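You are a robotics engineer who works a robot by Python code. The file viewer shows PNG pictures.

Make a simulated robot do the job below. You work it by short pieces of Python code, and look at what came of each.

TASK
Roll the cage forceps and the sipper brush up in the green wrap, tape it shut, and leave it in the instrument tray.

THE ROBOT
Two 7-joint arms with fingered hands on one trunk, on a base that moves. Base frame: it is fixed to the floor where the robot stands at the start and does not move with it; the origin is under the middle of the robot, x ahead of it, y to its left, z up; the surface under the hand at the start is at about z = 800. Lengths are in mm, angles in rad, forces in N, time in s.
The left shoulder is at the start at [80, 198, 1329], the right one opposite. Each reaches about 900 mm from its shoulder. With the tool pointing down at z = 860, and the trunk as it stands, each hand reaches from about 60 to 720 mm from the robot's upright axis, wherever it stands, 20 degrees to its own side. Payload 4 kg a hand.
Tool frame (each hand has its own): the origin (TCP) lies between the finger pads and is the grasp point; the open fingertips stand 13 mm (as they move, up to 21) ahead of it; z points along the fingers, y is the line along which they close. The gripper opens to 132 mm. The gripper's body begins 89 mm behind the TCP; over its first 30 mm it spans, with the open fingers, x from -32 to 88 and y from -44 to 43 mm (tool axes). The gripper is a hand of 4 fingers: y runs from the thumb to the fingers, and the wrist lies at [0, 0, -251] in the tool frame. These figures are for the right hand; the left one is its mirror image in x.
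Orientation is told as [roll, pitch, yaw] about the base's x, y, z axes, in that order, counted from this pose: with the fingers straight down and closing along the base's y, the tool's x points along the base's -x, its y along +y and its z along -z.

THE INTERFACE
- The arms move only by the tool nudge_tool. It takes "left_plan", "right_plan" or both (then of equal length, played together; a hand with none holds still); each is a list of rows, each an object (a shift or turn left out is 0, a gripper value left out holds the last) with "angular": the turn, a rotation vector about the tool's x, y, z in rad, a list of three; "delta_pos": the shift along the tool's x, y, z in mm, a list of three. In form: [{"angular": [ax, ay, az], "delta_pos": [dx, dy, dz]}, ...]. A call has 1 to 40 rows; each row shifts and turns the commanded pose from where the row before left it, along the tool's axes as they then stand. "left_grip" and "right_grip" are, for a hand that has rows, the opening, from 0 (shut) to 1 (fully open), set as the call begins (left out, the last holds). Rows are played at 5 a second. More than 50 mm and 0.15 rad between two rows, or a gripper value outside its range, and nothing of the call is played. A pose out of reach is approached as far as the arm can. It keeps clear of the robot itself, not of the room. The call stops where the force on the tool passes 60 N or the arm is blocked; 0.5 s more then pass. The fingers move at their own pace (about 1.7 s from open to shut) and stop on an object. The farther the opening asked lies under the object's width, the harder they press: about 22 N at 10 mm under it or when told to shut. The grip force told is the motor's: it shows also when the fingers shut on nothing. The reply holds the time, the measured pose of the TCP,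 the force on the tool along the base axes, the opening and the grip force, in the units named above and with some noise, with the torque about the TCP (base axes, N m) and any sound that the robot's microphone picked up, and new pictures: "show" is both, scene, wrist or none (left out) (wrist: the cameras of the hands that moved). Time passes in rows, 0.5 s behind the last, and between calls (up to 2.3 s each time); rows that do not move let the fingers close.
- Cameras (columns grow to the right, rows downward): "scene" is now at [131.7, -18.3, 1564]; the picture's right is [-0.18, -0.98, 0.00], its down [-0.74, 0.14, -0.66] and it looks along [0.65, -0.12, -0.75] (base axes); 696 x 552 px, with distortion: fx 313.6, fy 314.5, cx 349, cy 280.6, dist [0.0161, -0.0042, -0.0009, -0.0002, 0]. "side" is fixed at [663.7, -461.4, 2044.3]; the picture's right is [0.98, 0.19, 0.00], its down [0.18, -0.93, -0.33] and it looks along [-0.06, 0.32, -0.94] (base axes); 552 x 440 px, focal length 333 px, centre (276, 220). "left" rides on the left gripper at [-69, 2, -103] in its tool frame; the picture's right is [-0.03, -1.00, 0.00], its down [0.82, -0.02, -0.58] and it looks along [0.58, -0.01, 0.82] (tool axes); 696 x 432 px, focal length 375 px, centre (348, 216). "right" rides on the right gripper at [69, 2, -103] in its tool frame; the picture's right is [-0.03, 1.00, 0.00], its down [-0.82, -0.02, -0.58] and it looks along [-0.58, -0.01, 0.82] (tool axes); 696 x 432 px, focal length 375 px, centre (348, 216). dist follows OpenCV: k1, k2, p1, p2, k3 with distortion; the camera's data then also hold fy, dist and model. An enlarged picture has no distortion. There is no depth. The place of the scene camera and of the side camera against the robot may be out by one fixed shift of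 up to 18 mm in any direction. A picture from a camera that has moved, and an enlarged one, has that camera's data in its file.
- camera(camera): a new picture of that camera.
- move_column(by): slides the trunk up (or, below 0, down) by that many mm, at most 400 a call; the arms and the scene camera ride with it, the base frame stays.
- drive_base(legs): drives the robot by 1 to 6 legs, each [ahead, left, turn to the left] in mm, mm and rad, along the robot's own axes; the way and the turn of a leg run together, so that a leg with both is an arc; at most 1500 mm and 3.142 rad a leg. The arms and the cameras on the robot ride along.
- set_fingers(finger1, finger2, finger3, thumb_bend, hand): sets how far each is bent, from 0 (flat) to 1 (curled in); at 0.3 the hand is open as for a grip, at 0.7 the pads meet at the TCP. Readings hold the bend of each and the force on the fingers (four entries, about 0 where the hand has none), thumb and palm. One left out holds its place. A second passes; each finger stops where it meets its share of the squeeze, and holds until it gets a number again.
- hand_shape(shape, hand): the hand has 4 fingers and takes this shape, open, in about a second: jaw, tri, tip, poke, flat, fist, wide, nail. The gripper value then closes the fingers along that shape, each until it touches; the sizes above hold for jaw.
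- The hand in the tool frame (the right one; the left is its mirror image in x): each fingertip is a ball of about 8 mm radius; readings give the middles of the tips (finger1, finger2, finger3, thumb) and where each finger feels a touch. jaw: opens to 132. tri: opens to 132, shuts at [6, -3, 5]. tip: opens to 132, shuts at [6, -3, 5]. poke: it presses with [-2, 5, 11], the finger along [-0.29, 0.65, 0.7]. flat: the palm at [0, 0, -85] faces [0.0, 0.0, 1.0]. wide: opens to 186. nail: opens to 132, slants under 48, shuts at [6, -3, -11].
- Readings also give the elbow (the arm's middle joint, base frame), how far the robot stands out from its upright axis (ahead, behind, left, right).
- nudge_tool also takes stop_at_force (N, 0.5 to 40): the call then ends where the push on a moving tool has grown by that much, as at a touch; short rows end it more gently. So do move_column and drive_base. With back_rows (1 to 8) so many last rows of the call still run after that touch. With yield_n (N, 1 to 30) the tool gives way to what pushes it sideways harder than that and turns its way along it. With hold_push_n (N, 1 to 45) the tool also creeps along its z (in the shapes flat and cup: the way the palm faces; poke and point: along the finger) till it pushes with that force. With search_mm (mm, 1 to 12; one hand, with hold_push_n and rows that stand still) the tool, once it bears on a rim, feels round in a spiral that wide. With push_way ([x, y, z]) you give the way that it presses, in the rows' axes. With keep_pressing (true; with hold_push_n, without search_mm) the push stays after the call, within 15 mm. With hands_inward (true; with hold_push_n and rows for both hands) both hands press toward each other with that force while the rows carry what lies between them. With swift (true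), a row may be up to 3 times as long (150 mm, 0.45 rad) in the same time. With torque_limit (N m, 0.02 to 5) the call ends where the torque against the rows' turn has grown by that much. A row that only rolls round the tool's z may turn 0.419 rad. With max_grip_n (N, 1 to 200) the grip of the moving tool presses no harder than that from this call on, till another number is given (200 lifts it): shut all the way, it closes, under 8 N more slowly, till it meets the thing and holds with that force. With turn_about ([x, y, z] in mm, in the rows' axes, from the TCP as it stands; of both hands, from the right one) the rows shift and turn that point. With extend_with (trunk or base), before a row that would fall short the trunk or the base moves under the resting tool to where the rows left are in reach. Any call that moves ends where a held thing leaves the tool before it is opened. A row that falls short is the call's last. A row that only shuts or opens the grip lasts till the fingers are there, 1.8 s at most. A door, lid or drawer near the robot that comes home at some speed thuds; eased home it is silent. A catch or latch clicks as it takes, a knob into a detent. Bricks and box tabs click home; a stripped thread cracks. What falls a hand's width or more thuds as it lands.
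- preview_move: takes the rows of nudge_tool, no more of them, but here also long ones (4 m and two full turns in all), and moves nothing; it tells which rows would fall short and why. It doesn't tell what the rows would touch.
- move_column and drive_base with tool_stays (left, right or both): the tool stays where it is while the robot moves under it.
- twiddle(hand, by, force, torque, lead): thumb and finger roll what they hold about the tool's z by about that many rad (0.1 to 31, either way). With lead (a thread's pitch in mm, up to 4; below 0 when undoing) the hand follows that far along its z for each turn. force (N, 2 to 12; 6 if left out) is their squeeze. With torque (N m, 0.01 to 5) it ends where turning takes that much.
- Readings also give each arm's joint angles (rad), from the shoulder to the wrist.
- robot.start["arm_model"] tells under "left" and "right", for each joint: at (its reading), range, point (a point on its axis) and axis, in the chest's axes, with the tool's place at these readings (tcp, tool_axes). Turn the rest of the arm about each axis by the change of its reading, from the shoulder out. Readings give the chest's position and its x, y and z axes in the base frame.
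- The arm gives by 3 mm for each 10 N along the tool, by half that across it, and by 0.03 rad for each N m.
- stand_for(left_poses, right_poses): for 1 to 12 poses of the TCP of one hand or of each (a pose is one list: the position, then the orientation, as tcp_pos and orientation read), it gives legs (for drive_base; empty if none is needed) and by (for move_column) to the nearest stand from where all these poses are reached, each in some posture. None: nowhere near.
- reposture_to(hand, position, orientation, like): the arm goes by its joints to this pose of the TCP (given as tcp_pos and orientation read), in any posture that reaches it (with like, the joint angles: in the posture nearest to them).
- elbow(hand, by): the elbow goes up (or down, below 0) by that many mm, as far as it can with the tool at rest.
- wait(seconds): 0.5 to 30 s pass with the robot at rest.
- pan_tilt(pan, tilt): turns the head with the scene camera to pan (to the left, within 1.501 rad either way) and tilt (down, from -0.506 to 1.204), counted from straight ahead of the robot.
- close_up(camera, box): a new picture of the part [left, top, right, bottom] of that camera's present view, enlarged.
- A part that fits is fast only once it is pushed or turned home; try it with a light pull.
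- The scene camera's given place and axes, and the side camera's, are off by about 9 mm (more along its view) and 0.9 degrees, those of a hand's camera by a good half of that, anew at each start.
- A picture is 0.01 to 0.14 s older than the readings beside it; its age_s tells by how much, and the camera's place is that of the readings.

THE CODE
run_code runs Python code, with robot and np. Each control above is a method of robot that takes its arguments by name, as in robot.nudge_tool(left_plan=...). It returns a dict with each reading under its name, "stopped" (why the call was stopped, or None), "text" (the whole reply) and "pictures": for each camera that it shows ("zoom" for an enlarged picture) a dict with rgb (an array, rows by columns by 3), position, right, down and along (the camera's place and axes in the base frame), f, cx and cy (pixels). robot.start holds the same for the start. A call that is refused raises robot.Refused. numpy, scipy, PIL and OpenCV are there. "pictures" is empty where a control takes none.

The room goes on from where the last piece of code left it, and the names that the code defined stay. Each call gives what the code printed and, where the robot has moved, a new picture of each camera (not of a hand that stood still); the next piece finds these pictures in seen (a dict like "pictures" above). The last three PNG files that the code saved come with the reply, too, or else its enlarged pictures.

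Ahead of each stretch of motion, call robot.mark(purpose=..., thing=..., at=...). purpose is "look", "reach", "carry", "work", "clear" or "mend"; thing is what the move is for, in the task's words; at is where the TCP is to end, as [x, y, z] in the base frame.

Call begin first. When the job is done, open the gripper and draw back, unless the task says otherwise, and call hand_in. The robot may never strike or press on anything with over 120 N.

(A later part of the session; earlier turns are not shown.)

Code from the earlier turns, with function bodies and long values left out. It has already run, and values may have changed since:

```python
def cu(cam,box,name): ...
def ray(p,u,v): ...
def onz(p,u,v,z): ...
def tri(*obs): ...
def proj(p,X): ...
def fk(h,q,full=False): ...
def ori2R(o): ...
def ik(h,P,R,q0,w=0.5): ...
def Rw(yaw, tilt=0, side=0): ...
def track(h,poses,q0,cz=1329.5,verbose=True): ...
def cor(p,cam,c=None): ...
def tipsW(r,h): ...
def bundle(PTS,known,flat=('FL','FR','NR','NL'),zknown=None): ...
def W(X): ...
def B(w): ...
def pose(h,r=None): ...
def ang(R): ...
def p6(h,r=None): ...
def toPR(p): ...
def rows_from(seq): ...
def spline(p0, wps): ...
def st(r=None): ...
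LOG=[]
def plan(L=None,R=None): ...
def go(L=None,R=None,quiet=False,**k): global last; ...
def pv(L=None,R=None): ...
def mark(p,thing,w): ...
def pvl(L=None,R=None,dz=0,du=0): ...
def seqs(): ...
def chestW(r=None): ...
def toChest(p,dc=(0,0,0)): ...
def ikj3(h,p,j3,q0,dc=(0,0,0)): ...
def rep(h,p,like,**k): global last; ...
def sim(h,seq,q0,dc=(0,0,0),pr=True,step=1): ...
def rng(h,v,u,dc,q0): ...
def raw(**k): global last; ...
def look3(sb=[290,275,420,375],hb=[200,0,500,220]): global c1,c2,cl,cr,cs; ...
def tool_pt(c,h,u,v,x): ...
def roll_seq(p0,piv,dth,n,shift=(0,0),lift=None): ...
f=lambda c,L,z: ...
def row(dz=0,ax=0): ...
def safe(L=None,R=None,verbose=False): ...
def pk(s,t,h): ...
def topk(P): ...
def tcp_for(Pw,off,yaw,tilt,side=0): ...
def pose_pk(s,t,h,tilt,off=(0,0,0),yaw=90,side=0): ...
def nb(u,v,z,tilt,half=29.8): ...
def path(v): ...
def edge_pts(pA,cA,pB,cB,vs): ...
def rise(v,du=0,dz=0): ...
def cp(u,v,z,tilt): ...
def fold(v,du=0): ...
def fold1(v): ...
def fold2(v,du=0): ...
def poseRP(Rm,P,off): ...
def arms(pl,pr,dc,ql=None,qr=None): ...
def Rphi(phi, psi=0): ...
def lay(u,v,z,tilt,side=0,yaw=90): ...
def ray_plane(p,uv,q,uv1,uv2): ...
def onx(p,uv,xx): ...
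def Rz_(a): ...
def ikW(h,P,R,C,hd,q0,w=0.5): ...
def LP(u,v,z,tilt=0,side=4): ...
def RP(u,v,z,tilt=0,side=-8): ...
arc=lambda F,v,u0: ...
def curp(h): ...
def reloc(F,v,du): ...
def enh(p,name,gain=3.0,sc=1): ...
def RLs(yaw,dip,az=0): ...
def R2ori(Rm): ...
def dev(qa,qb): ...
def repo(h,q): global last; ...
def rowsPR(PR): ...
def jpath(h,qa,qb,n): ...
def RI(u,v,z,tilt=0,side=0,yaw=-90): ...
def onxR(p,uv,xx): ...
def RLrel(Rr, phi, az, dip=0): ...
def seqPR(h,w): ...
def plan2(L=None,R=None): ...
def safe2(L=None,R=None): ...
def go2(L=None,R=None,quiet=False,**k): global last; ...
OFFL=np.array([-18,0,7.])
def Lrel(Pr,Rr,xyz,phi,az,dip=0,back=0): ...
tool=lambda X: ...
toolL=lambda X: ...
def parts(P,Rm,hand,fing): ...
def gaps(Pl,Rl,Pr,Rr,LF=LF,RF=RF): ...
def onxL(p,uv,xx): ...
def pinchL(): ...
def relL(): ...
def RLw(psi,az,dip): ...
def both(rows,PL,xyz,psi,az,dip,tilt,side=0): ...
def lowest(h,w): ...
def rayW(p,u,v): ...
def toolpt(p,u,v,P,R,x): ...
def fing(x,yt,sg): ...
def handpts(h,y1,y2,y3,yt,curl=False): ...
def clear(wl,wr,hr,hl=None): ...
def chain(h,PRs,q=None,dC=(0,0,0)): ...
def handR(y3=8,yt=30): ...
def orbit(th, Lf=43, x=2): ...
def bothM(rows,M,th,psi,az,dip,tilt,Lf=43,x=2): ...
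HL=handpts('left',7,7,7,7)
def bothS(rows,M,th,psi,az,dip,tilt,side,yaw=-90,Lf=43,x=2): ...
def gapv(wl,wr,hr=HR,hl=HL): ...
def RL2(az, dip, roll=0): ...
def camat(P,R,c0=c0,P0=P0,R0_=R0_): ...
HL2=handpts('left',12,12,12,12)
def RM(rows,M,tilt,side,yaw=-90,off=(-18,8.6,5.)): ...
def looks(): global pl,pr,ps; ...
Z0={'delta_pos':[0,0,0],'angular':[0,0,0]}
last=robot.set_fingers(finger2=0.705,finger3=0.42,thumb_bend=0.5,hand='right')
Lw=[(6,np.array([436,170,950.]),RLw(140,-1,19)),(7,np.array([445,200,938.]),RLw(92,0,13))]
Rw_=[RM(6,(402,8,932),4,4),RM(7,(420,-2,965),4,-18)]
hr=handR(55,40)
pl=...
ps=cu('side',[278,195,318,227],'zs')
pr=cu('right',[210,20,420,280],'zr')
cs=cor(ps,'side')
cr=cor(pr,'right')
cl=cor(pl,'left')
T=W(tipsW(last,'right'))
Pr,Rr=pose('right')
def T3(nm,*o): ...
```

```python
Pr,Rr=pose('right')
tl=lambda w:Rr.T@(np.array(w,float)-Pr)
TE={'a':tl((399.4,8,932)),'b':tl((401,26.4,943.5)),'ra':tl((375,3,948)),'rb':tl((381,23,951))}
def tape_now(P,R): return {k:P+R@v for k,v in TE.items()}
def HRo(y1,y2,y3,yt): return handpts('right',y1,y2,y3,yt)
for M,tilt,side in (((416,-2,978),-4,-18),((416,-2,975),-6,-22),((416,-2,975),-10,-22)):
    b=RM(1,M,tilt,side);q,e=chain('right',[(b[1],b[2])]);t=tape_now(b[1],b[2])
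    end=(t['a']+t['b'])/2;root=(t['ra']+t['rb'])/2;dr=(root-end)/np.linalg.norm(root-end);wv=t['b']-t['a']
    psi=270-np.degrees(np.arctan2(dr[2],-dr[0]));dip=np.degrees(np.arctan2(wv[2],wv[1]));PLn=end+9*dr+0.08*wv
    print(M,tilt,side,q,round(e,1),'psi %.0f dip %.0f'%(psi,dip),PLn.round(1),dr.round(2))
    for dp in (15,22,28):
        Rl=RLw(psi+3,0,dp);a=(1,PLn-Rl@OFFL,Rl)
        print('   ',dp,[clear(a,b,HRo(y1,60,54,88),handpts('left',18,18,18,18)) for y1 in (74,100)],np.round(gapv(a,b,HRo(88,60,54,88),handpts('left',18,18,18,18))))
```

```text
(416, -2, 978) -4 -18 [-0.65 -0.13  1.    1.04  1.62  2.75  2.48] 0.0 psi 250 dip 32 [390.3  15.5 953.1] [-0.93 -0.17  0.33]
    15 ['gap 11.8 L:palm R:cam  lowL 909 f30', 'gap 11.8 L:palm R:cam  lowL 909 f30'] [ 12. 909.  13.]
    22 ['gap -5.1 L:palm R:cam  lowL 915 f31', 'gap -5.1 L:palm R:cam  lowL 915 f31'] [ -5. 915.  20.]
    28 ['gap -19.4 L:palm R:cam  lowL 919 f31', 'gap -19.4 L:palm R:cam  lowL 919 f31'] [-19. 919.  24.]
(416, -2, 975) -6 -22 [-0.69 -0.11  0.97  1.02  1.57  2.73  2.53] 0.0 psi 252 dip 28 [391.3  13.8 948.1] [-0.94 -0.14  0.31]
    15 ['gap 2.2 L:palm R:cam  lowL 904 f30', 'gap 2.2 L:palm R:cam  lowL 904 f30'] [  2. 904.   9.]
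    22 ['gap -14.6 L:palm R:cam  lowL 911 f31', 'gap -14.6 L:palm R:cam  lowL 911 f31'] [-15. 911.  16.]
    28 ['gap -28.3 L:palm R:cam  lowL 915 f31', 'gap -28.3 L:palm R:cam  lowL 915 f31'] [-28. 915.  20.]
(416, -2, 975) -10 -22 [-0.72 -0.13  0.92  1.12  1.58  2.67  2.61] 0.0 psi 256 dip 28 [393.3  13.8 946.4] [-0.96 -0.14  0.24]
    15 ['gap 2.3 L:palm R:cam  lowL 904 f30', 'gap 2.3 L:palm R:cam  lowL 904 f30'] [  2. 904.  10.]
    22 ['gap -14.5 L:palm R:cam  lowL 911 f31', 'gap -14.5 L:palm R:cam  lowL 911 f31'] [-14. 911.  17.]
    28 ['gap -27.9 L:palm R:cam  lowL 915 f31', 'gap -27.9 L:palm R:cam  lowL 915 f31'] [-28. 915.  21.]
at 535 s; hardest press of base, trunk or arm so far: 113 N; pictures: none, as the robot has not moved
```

```python
b=RM(18,(416,-2,986),-8,-14);t=tape_now(b[1],b[2])
end=(t['a']+t['b'])/2;root=(t['ra']+t['rb'])/2;dr=(root-end)/np.linalg.norm(root-end);wv=t['b']-t['a'];PLn=end+9*dr+0.08*wv
Rl=RLw(257,-3,15);print(PLn.round(1),dr.round(2))
pre=PLn-32*Rl[:,2]
Lw=[(11,np.array([436,135,968.]),RLw(180,-2,14)),(11,pre-Rl@OFFL,Rl)]
Pr,Rr=pose('right');Rw_=[(11,b[1],b[2]),(11,b[1],b[2])]
HL3=handpts('left',20,20,20,20)
print([np.round(gapv((0,)+x,(0,)+y,HRo(88,50,54,88),HL3)).tolist() for x,y in zip(seqPR('left',Lw),seqPR('right',Rw_))],lowest('left',Lw))
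print(clear((1,PLn-Rl@OFFL,Rl),b,HRo(88,50,54,88),HL3),safe2(Lw,Rw_))
mark('mend','tape',Pr)
last=robot.set_fingers(finger1=0.2,thumb_bend=0.2,finger2=0.45,hand='right');LOG.append(last);st();print(last['right_bend'],last['right_fingertips'])
ps=cu('side',[270,185,330,233],'zs');enh(ps,'zs',1.8,2)
```

```text
[391.9  17.  960.7] [-0.95 -0.2   0.25]
[[82.0, 897.0, 6.0], [80.0, 899.0, 11.0], [77.0, 902.0, 17.0], [72.0, 906.0, 23.0], [67.0, 910.0, 28.0], [63.0, 915.0, 34.0], [60.0, 920.0, 39.0], [58.0, 925.0, 43.0], [57.0, 929.0, 48.0], [57.0, 934.0, 50.0], [57.0, 938.0, 48.0], [59.0, 941.0, 45.0], [61.0, 939.0, 43.0], [61.0, 937.0, 40.0], [53.0, 934.0, 37.0], [47.0, 931.0, 35.0], [42.0, 929.0, 33.0], [39.0, 928.0, 32.0], [34.0, 926.0, 30.0], [28.0, 925.0, 29.0], [23.0, 924.0, 29.0], [20.0, 924.0, 29.0], [19.0, 925.0, 30.0]] [ 979.  983.  987.  991.  994.  998. 1001. 1004. 1007. 1009. 1011. 1012. 1012. 1012. 1012. 1012. 1013. 1013. 1013. 1013. 1013. 1014. 1014.]
left err 0.0 J3y 197 [ 0.18 -0.03  0.33  1.25  2.1  -2.24 -0.62]
right err 0.0 J3y 198 [-0.64 -0.19  0.96  1.21  1.69  2.69  2.53]
gap 18.2 L:f22 R:f22  lowL 917 f30 True
t 537.0 stopped None
l [445.32 198.63 938.6   -1.54  -0.39 -77.13] F [-0.29 -0.08 -0.5 ] w 9.1 g 0.0 ff [0.0, 0.0, 0.1, 0.0, 0.1, 0.1]
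   tips [[463.0, 196.4, 926.5], [427.6, 196.1, 924.5], [426.9, 191.3, 948.7], [462.4, 190.9, 949.8]] tz 5.1
r [411.16  16.76 964.   -90.08   4.27 -17.98] F [-0.88  0.18 -0.7 ] w 60.5 g 0.0 ff [0.0, 0.0, 0.0, 0.0, 0.0, 0.1]
   tips [[423.9, 34.4, 959.7], [448.4, -2.5, 961.0], [357.5, -1.9, 969.1], [348.2, 31.7, 957.0]] tz 3.8
['hardest press of base, trunk or arm so far: 113 N', 'stops so far: 6']
[0.7, 0.52, 0.42, 0.42] [[17.8, 13.0, -2.3], [-18.2, 37.4, 6.1], [-18.2, -53.9, 4.7], [17.7, -62.3, 6.5]]
at 537 s; hardest press of base, trunk or arm so far: 113 N; pictures: scene, right, side, zs.png
```

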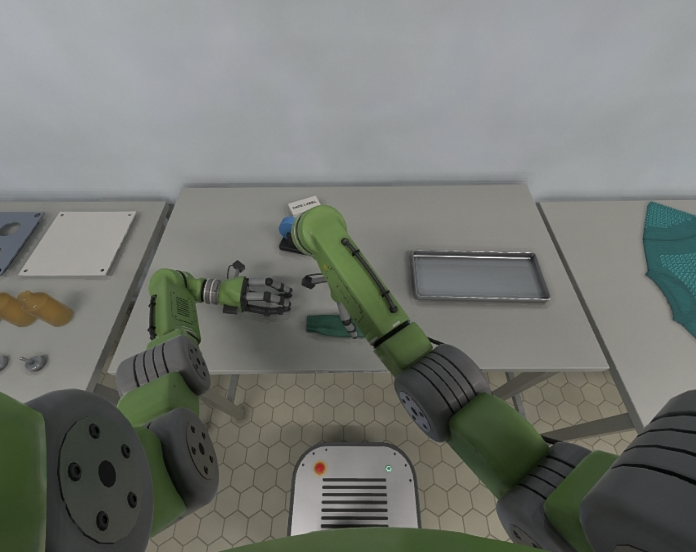

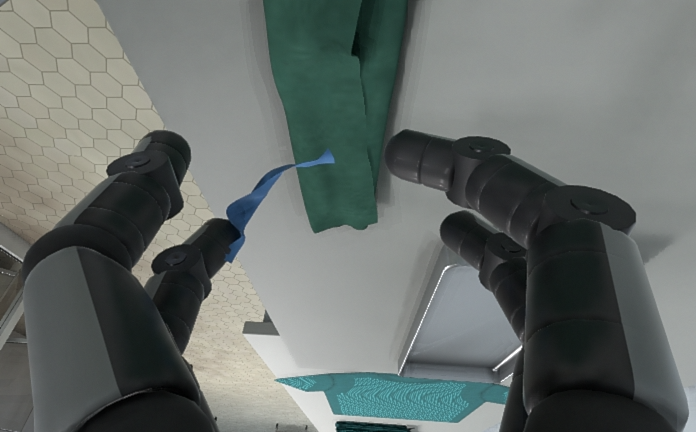

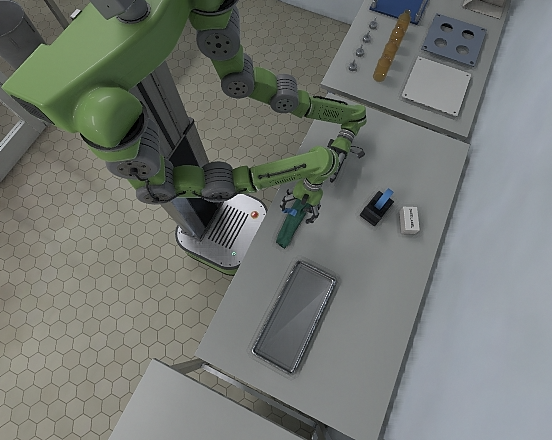

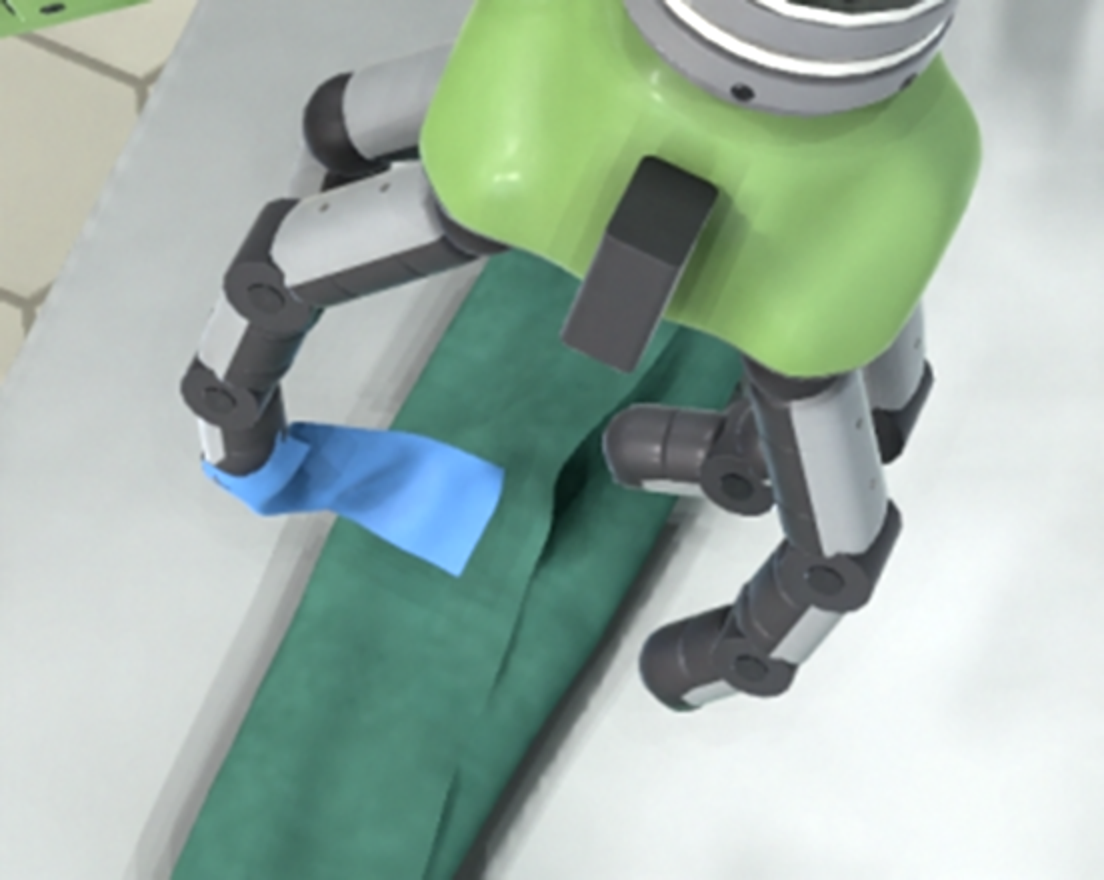

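```python
if safe2(Lw,Rw_):
    mark('mend','tape',Lw[-1][1]);go2(Lw,Rw_,left_grip=0.17,show='both')
    print(last['right_bend'],last['right_fingertips'],last['left_fingertips'],pinchL())
    pl=cu('left',[240,20,460,220],'zl');enh(pl,'zl',2.0,2)
    pr=cu('right',[200,60,440,280],'zr');enh(pr,'zr',2.0,2)
    ps=cu('side',[270,185,330,233],'zs');enh(ps,'zs',1.8,2)
```

```text
left err 0.0 J3y 197 [ 0.18 -0.03  0.32  1.25  2.1  -2.24 -0.62]
right err 0.0 J3y 200 [-0.64 -0.21  1.02  1.16  1.74  2.64  2.58]
t 542.1 stopped None
l [ 410.3    54.78  965.7  -177.43   10.02  -74.34] F [-0.45 -0.64  0.8 ] w 22.5 g 0.0 ff [0.0, 0.1, 0.0, 0.0, 0.0, 0.1]
   tips [[396.7, 44.7, 986.1], [431.1, 45.1, 977.6], [423.1, 55.1, 942.5], [388.6, 54.3, 950.2]] tz 5.2
r [407.98  14.68 984.9  -90.16  -7.86 -14.08] F [-0.7  -0.49 -0.5 ] w 156.6 g 0.1 ff [0.1, 0.0, 0.1, 0.0, 0.0, 0.0]
   tips [[493.2, 32.1, 991.6], [456.6, -4.0, 991.4], [354.6, -4.0, 977.4], [322.4, 33.0, 968.7]] tz 2.4
["left joints allow a turn about the tool's z of: [2.443, -3.84]", "right joints allow a turn about the tool's z of: [0.524, -5.934]", 'hardest press of base, trunk or arm so far: 113 N', 'stops so far: 6']
[0.2, 0.45, 0.42, 0.28] [[18.4, 85.3, 0.6], [-17.9, 49.1, 4.7], [-18.2, -53.9, 4.7], [18.6, -87.0, -0.2]] [[-17.8, 19.0, 4.9], [17.6, 18.2, 5.2], [17.5, -19.2, 5.3], [-17.8, -19.0, 5.6]] [392.4   47.82 967.73]
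at 542 s; hardest press of base, trunk or arm so far: 113 N; pictures: scene, right, left, side, zl.png, zr.png, zs.png
```

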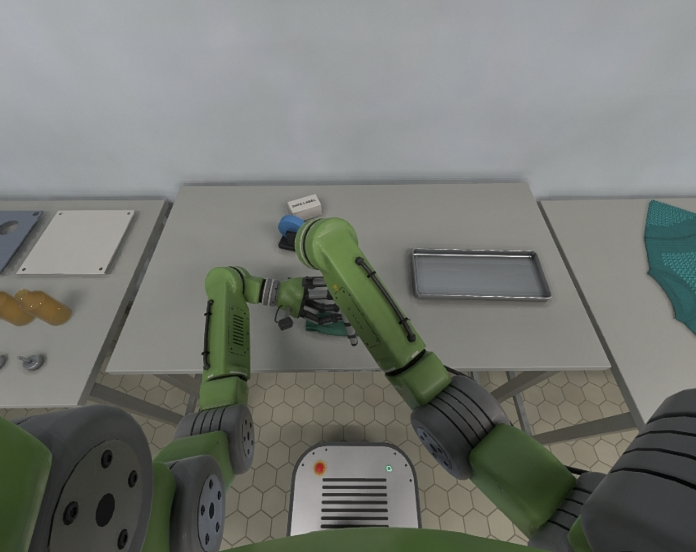

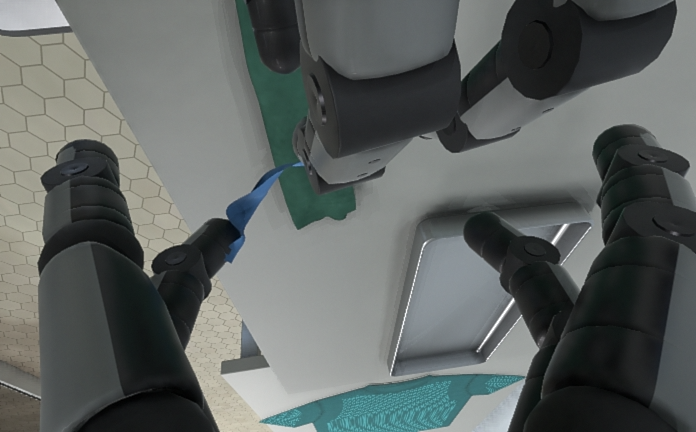

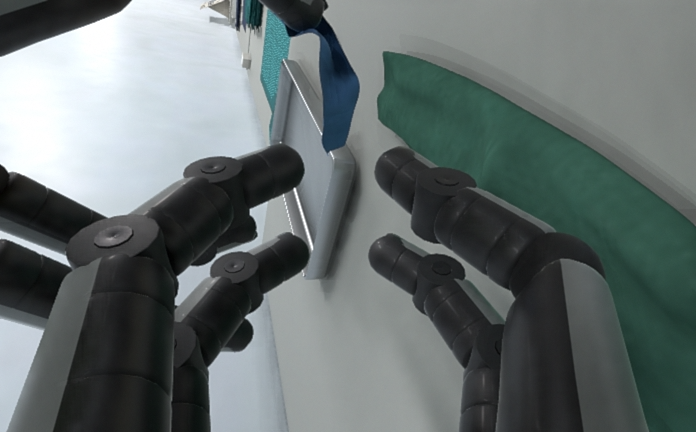

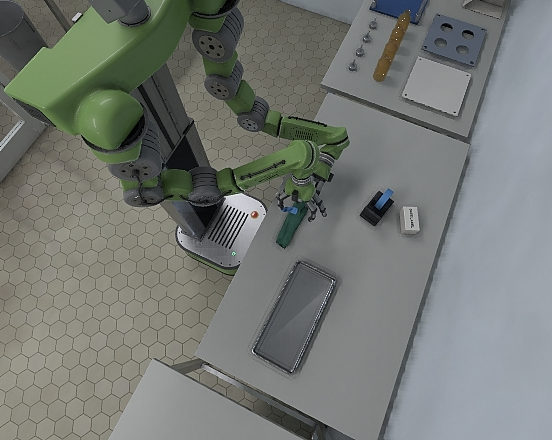

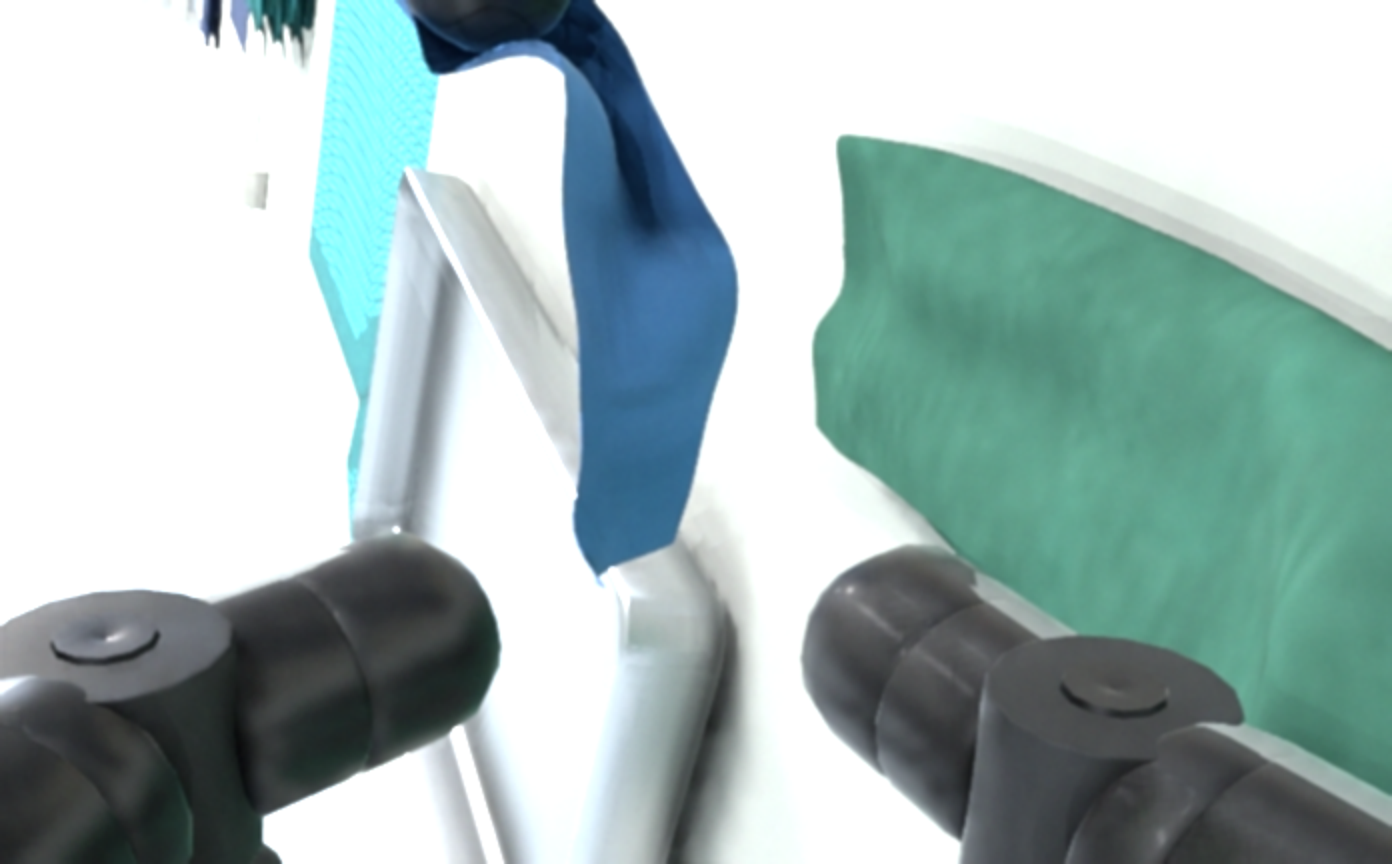

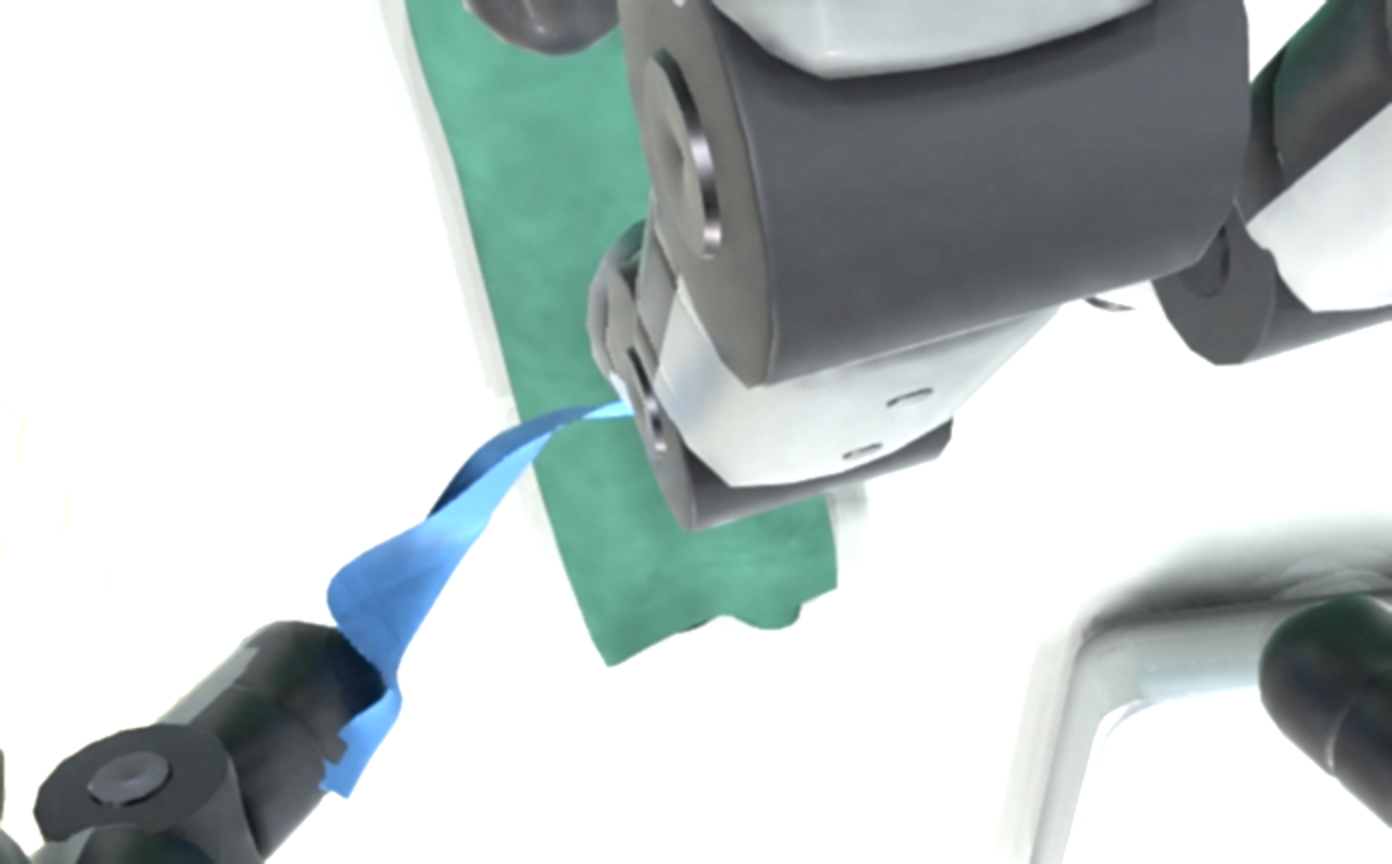

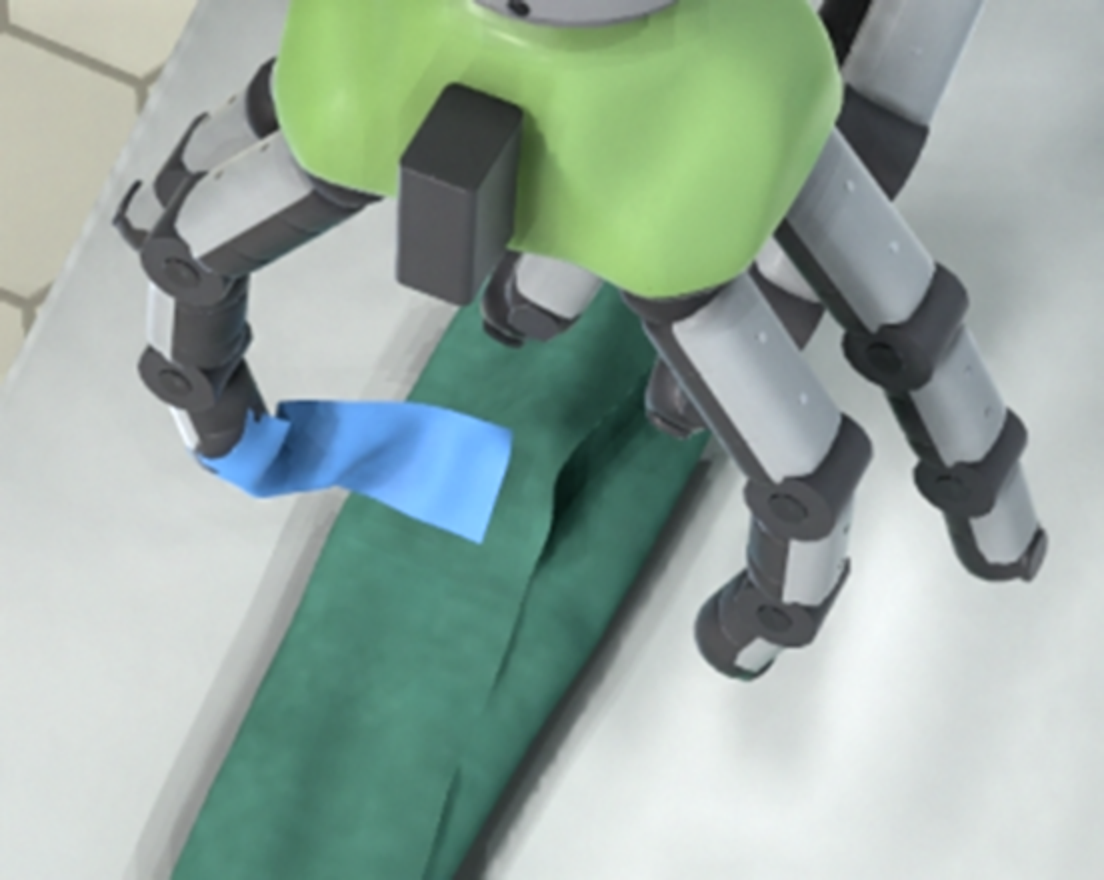

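```python
cs=cor(ps,'side');cr=cor(pr,'right');cl=cor(pl,'left');Pr,Rr=pose('right');Pl,Rl=pose('left')
T=W(tipsW(last,'right'));print(proj(cs,B(T[1]))*2,proj(cs,B(T[2]))*2,proj(cs,B(W(tipsW(last,'left'))[0]))*2)
ca=T3('corner -v',(cs,482+3,543+6),(cl,676,541))
cb=T3('corner +v',(cs,513+3,432+6),(cl,600,577))
for w in (ca,cb): print('left tool',(Rl.T@(w-Pl)).round(1))
print(tape_now(Pr,Rr))
```

```text
[732.72 640.08] [232.13 445.11] [544.38 301.8 ]
corner -v [402.4   7.2 949.7] [1.1, 1.1] tool [  1.  -10.3  34.9]
corner +v [399.4  25.4 963.1] [1.5, 1.5] tool [ 15.3 -11.6  17.2]
left tool [-4.8 -3.9 50.5]
left tool [-10.5   3.2  29.5]
{'a': array([401.59,   6.6 , 950.56]), 'b': array([400.55,  24.16, 963.37]), 'ra': array([374.43,   0.61, 960.72]), 'rb': array([379.46,  20.33, 966.26])}
at 542 s; hardest press of base, trunk or arm so far: 113 N; pictures: none, as the robot has not moved
```

```python
Lw=[(6,Pl+Rl@np.array([0,0.5,31.]),Rl)]
print(clear(Lw[0],(0,Pr,Rr),HRo(85,49,54,87),HL3))
if safe2(Lw,None):
    mark('mend','tape',Lw[-1][1]);go2(Lw,None,quiet=True,stop_at_force=5);print(last['stopped'])
    if not last['stopped']:
        raw(left_plan=[Z0]*3,left_grip=0.0,max_grip_n=12)
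    print(last['left_fingertips'],pinchL())
    pl=cu('left',[240,20,460,220],'zl');enh(pl,'zl',2.0,2)
    ps=cu('side',[270,185,330,233],'zs');enh(ps,'zs',1.8,2)
```

```text
gap 20.1 L:palm R:cam  lowL 916 f30
left err 0.0 J3y 196 [ 0.11 -0.05  0.33  1.27  2.02 -2.12 -0.68]
None
t 545.9 stopped None
l [ 408.79   25.03  958.   -176.98    9.69  -74.53] F [ 0.61 -0.77  1.  ] w 0.0 g 12.3 ff [0.1, 0.1, 0.0, 0.0, 0.1, 0.0]
   tips [[391.7, 16.9, 967.1], [426.9, 17.6, 957.2], [424.9, 19.7, 947.6], [389.7, 21.2, 954.4]] tz 6.4
r [408.17  14.73 984.8  -90.16  -7.86 -14.08] F [-0.05 -0.22  0.2 ] w 156.9 g 0.0 ff [0.0, 0.1, 0.0, 0.0, 0.1, 0.0]
   tips [[493.4, 32.2, 991.5], [456.8, -3.9, 991.3], [354.7, -3.9, 977.3], [322.6, 33.1, 968.6]] tz 2.4
["left joints allow a turn about the tool's z of: [2.269, -3.84]", 'hardest press of base, trunk or arm so far: 113 N', 'stops so far: 6']
[[-18.8, 7.0, 6.2], [17.8, 5.1, 6.6], [17.9, -4.9, 7.1], [-17.9, -6.4, 5.5]] [390.91  18.03 960.09]
at 546 s; hardest press of base, trunk or arm so far: 113 N; pictures: scene, left, side, zl.png, zs.png
```

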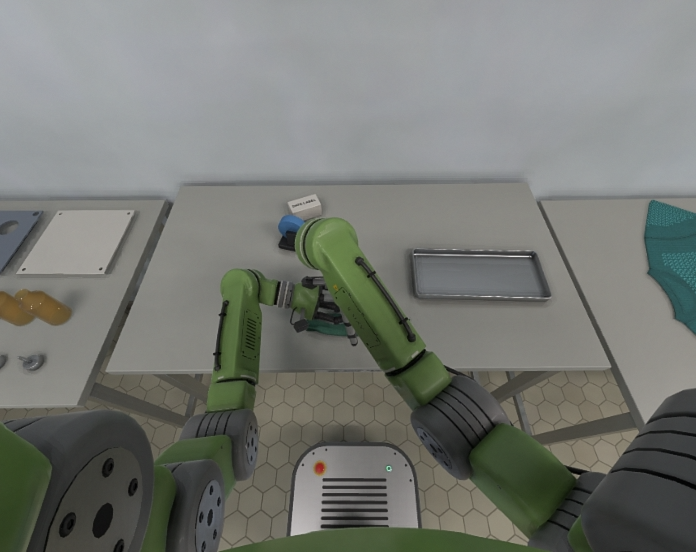

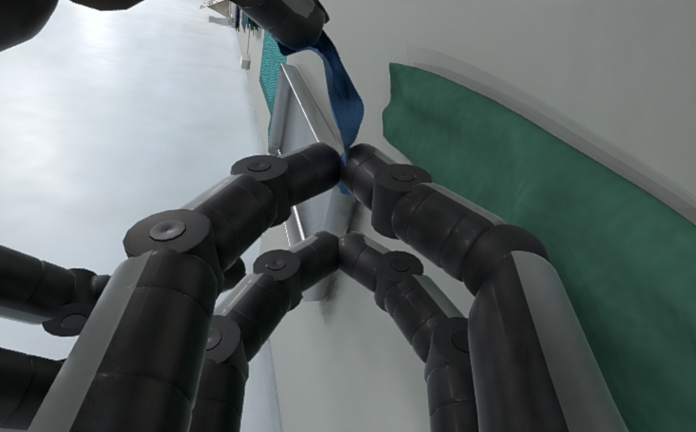

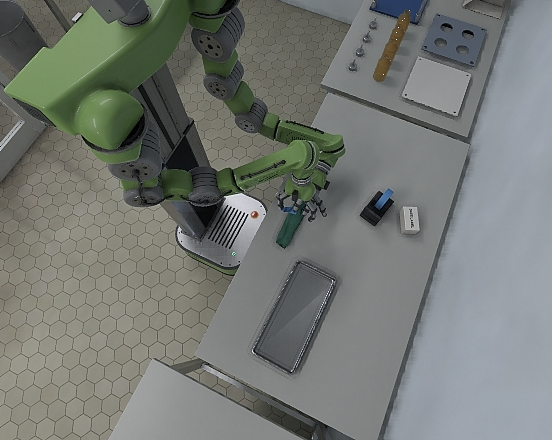

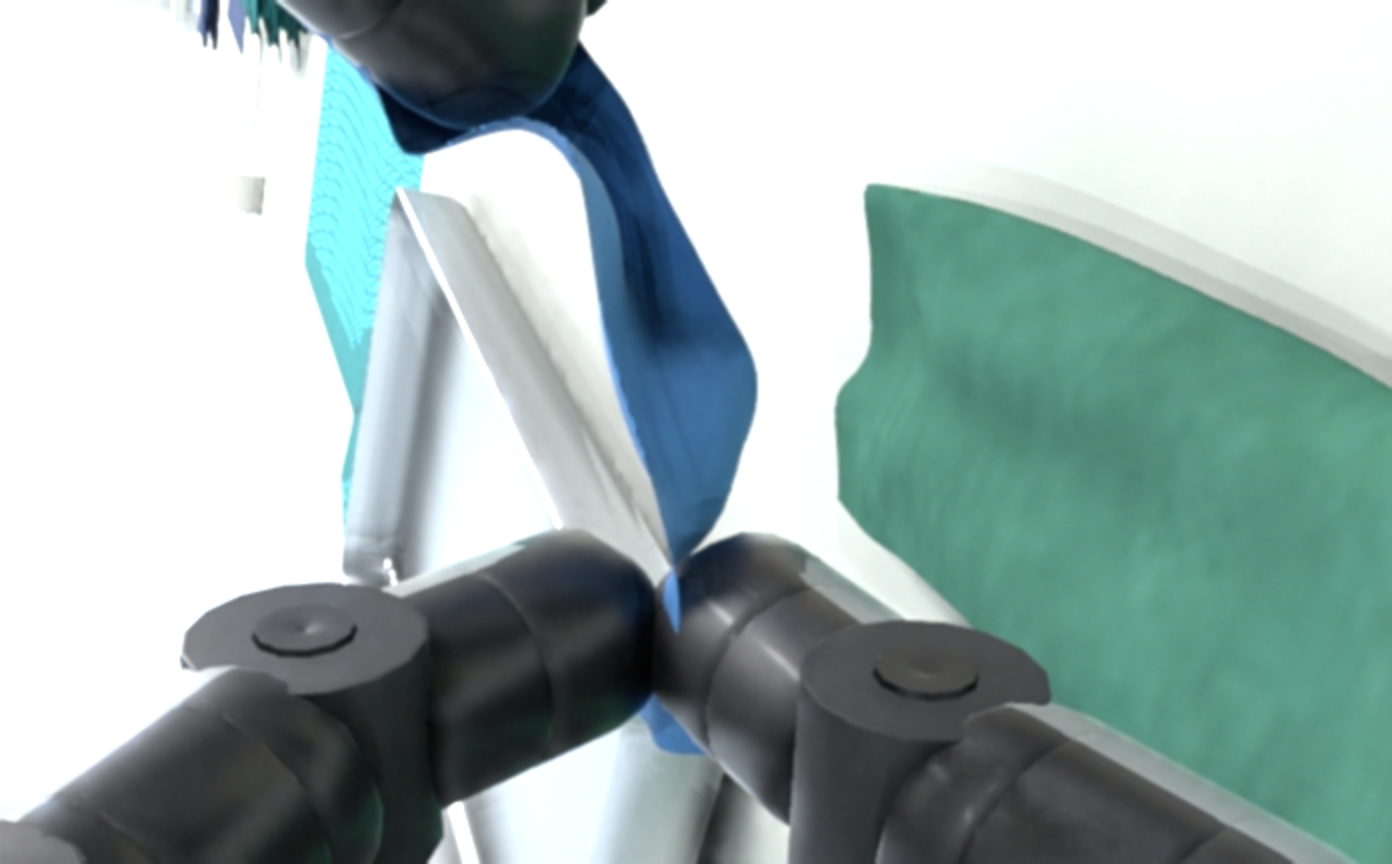

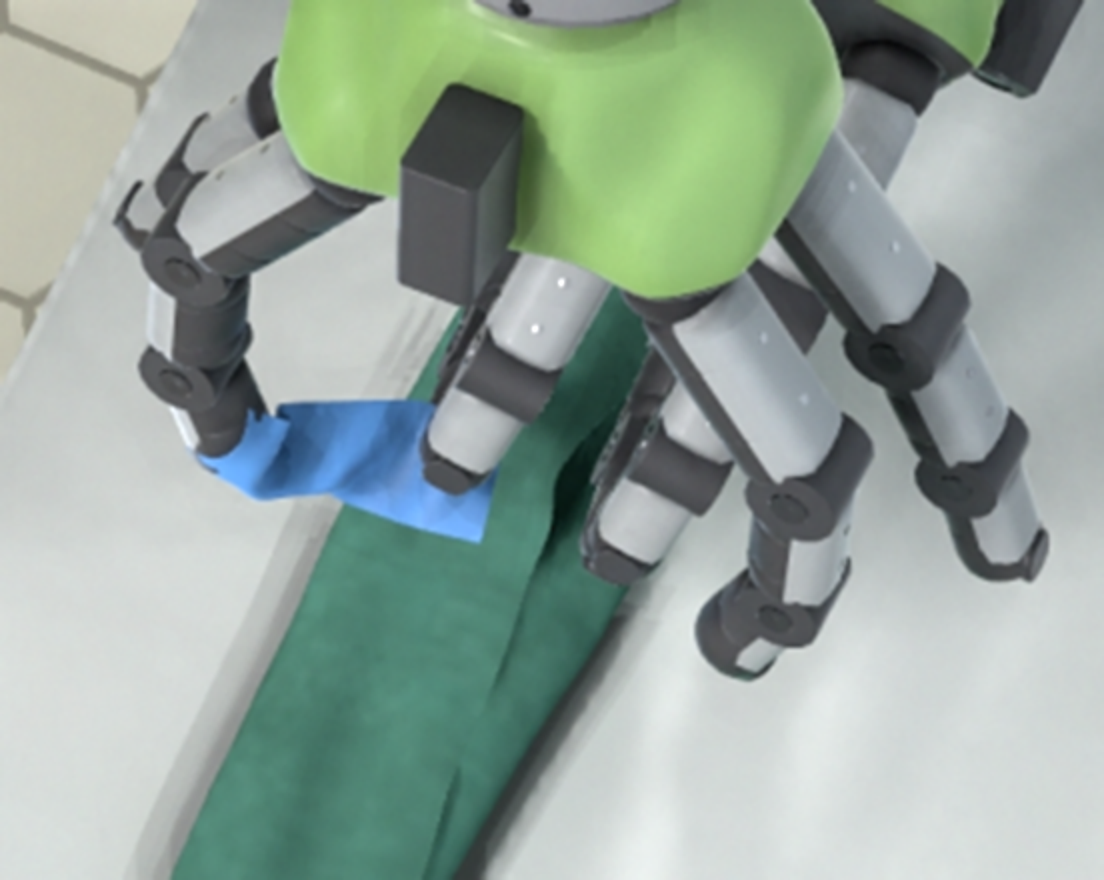

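```python
Pr,Rr=pose('right');Pl,Rl=pose('left');F3=np.array([-18.2,-53.9,4.7])
offl=Rl.T@(Pr+Rr@F3-pinchL());print(offl.round(1))
def pair(rows,PLn,psi,az,dip,tilt,side,yaw=-90):
    R1=RLw(psi,az,dip);PLn=np.array(PLn,float);f3=PLn+R1@offl
    return (rows,PLn-R1@OFFL,R1),RM(rows,f3,tilt,side,yaw,off=F3),f3
for psi,az,dip,tilt,side,yaw in ((272,-8,24,-8,-5,-90),(268,-8,22,-12,-5,-85),(268,-8,22,-10,0,-90),(265,-8,20,-12,-3,-90)):
    a,b,f3=pair(10,(426,13,920),psi,az,dip,tilt,side,yaw)
    print(f3.round(),clear(a,b,HRo(85,49,54,87)),np.round(gapv(a,b,HRo(85,49,54,87),HL)),safe2([a],[b]),[(b[1]+b[2]@np.array(p)).round().tolist() for p in ([18.6,-87,0],[18.4,85,0],[-18,-103,-12])])
```

```text
[-39.3  14.2  18.3]
left err 0.0 J3y 197 [ 0.04  0.17  0.24  1.09  1.86 -2.11 -0.97]
right err 0.0 J3y 209 [-0.52 -0.14  0.82  1.24  2.13  2.33  2.77]
[384.  -4. 926.] gap 11.9 L:f22 R:f22  lowL 898 f30 [ 12. 898.   9.] True [[351.0, 33.0, 923.0], [522.0, 33.0, 947.0], [333.0, -3.0, 936.0]]
left err 0.0 J3y 197 [ 0.05  0.18  0.22  1.05  1.89 -2.11 -0.94]
right err 0.0 J3y 214 [-0.56 -0.19  0.84  1.3   2.14  2.27  2.75]
[385.  -5. 929.] gap 8.4 L:f21 R:f22  lowL 894 f30 [  8. 894.   7.] True [[349.0, 29.0, 924.0], [517.0, 44.0, 958.0], [334.0, -8.0, 936.0]]
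left err 0.0 J3y 197 [ 0.05  0.18  0.22  1.05  1.89 -2.11 -0.94]
right err 0.0 J3y 212 [-0.48 -0.19  0.81  1.34  2.24  2.27  2.78]
[385.  -5. 929.] gap 14.4 L:f22 R:f22  lowL 894 f30 [ 14. 894.   7.] True [[352.0, 32.0, 928.0], [521.0, 32.0, 958.0], [334.0, -5.0, 937.0]]
left err 0.0 J3y 197 [ 0.06  0.2   0.21  1.02  1.92 -2.11 -0.92]
right err 0.0 J3y 214 [-0.52 -0.2   0.82  1.34  2.17  2.27  2.81]
[386.  -5. 932.] gap 17.3 L:f21 R:f22  lowL 890 f30 [ 17. 890.   5.] True [[353.0, 32.0, 928.0], [521.0, 31.0, 963.0], [334.0, -4.0, 938.0]]
at 546 s; hardest press of base, trunk or arm so far: 113 N; pictures: scene, side
```

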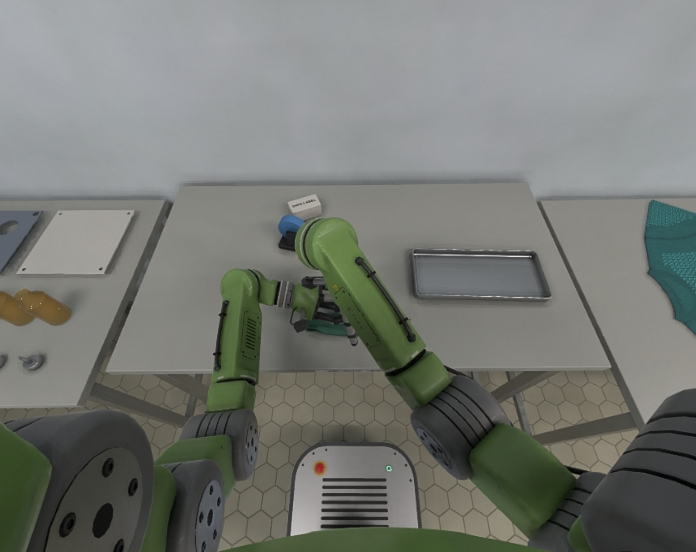

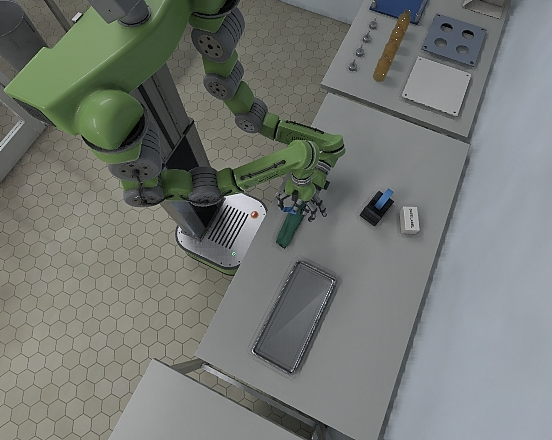

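```python
a,b,f3=pair(10,(421,12,921),272,-8,23,-8,-5)
print(np.round(gapv(a,b,HRo(85,49,54,87),HL)))
if safe2([a],[b]):
    mark('carry','tape',a[1]);go2([a],[b],quiet=True,stop_at_force=5);print(last['stopped'])
    if not last['stopped']:
        mark('work','tape',b[1])
        last=robot.set_fingers(finger3=0.1,hand='right');LOG.append(last);st()
    print(last['left_fingertips'],last['right_fingertips'],pinchL())
    pl=cu('left',[200,0,520,220],'zl');enh(pl,'zl',2.0,2)
    ps=cu('side',[270,185,330,233],'zs');enh(ps,'zs',1.8,2)
    pr=robot.camera(camera='right')['pictures']['right'];enh(pr,'zr',2.2,2)
```

```text
[ 12. 898.   7.]
left err 0.0 J3y 197 [ 0.04  0.15  0.24  1.1   1.88 -2.11 -0.97]
right err 0.0 J3y 211 [-0.53 -0.16  0.83  1.25  2.12  2.34  2.76]
None
t 549.9 stopped None
l [441.04  14.76 924.4  161.37  18.59 -65.76] F [ 0.25 -0.56  0.6 ] w 0.0 g 11.9 ff [0.0, 0.1, 0.0, 0.1, 0.0, 0.0]
   tips [[422.6, 9.0, 927.9], [457.7, 4.4, 926.1], [458.0, 7.8, 916.7], [422.8, 14.6, 916.8]] tz 6.4
r [431.37  15.74 939.   -89.92  -8.28  -4.97] F [0.42 1.14 0.5 ] w 156.9 g 0.1 ff [0.0, 0.0, 0.0, 0.1, 0.0, 0.1]
   tips [[516.1, 34.1, 949.1], [480.4, -2.4, 943.0], [359.7, -1.7, 927.5], [345.5, 34.2, 925.1]] tz 1.9
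['hardest press of base, trunk or arm so far: 113 N', 'stops so far: 6']
[[-17.6, 6.0, 6.3], [17.8, 5.1, 6.6], [17.9, -4.9, 7.1], [-17.9, -6.4, 5.5]] [[18.4, 85.3, 0.6], [-17.9, 49.1, 4.7], [-17.2, -72.6, 2.6], [18.6, -87.0, -0.2]] [422.28  10.74 922.14]
at 550 s; hardest press of base, trunk or arm so far: 113 N; pictures: scene, right, left, side, zl.png, zs.png, zr.png
```

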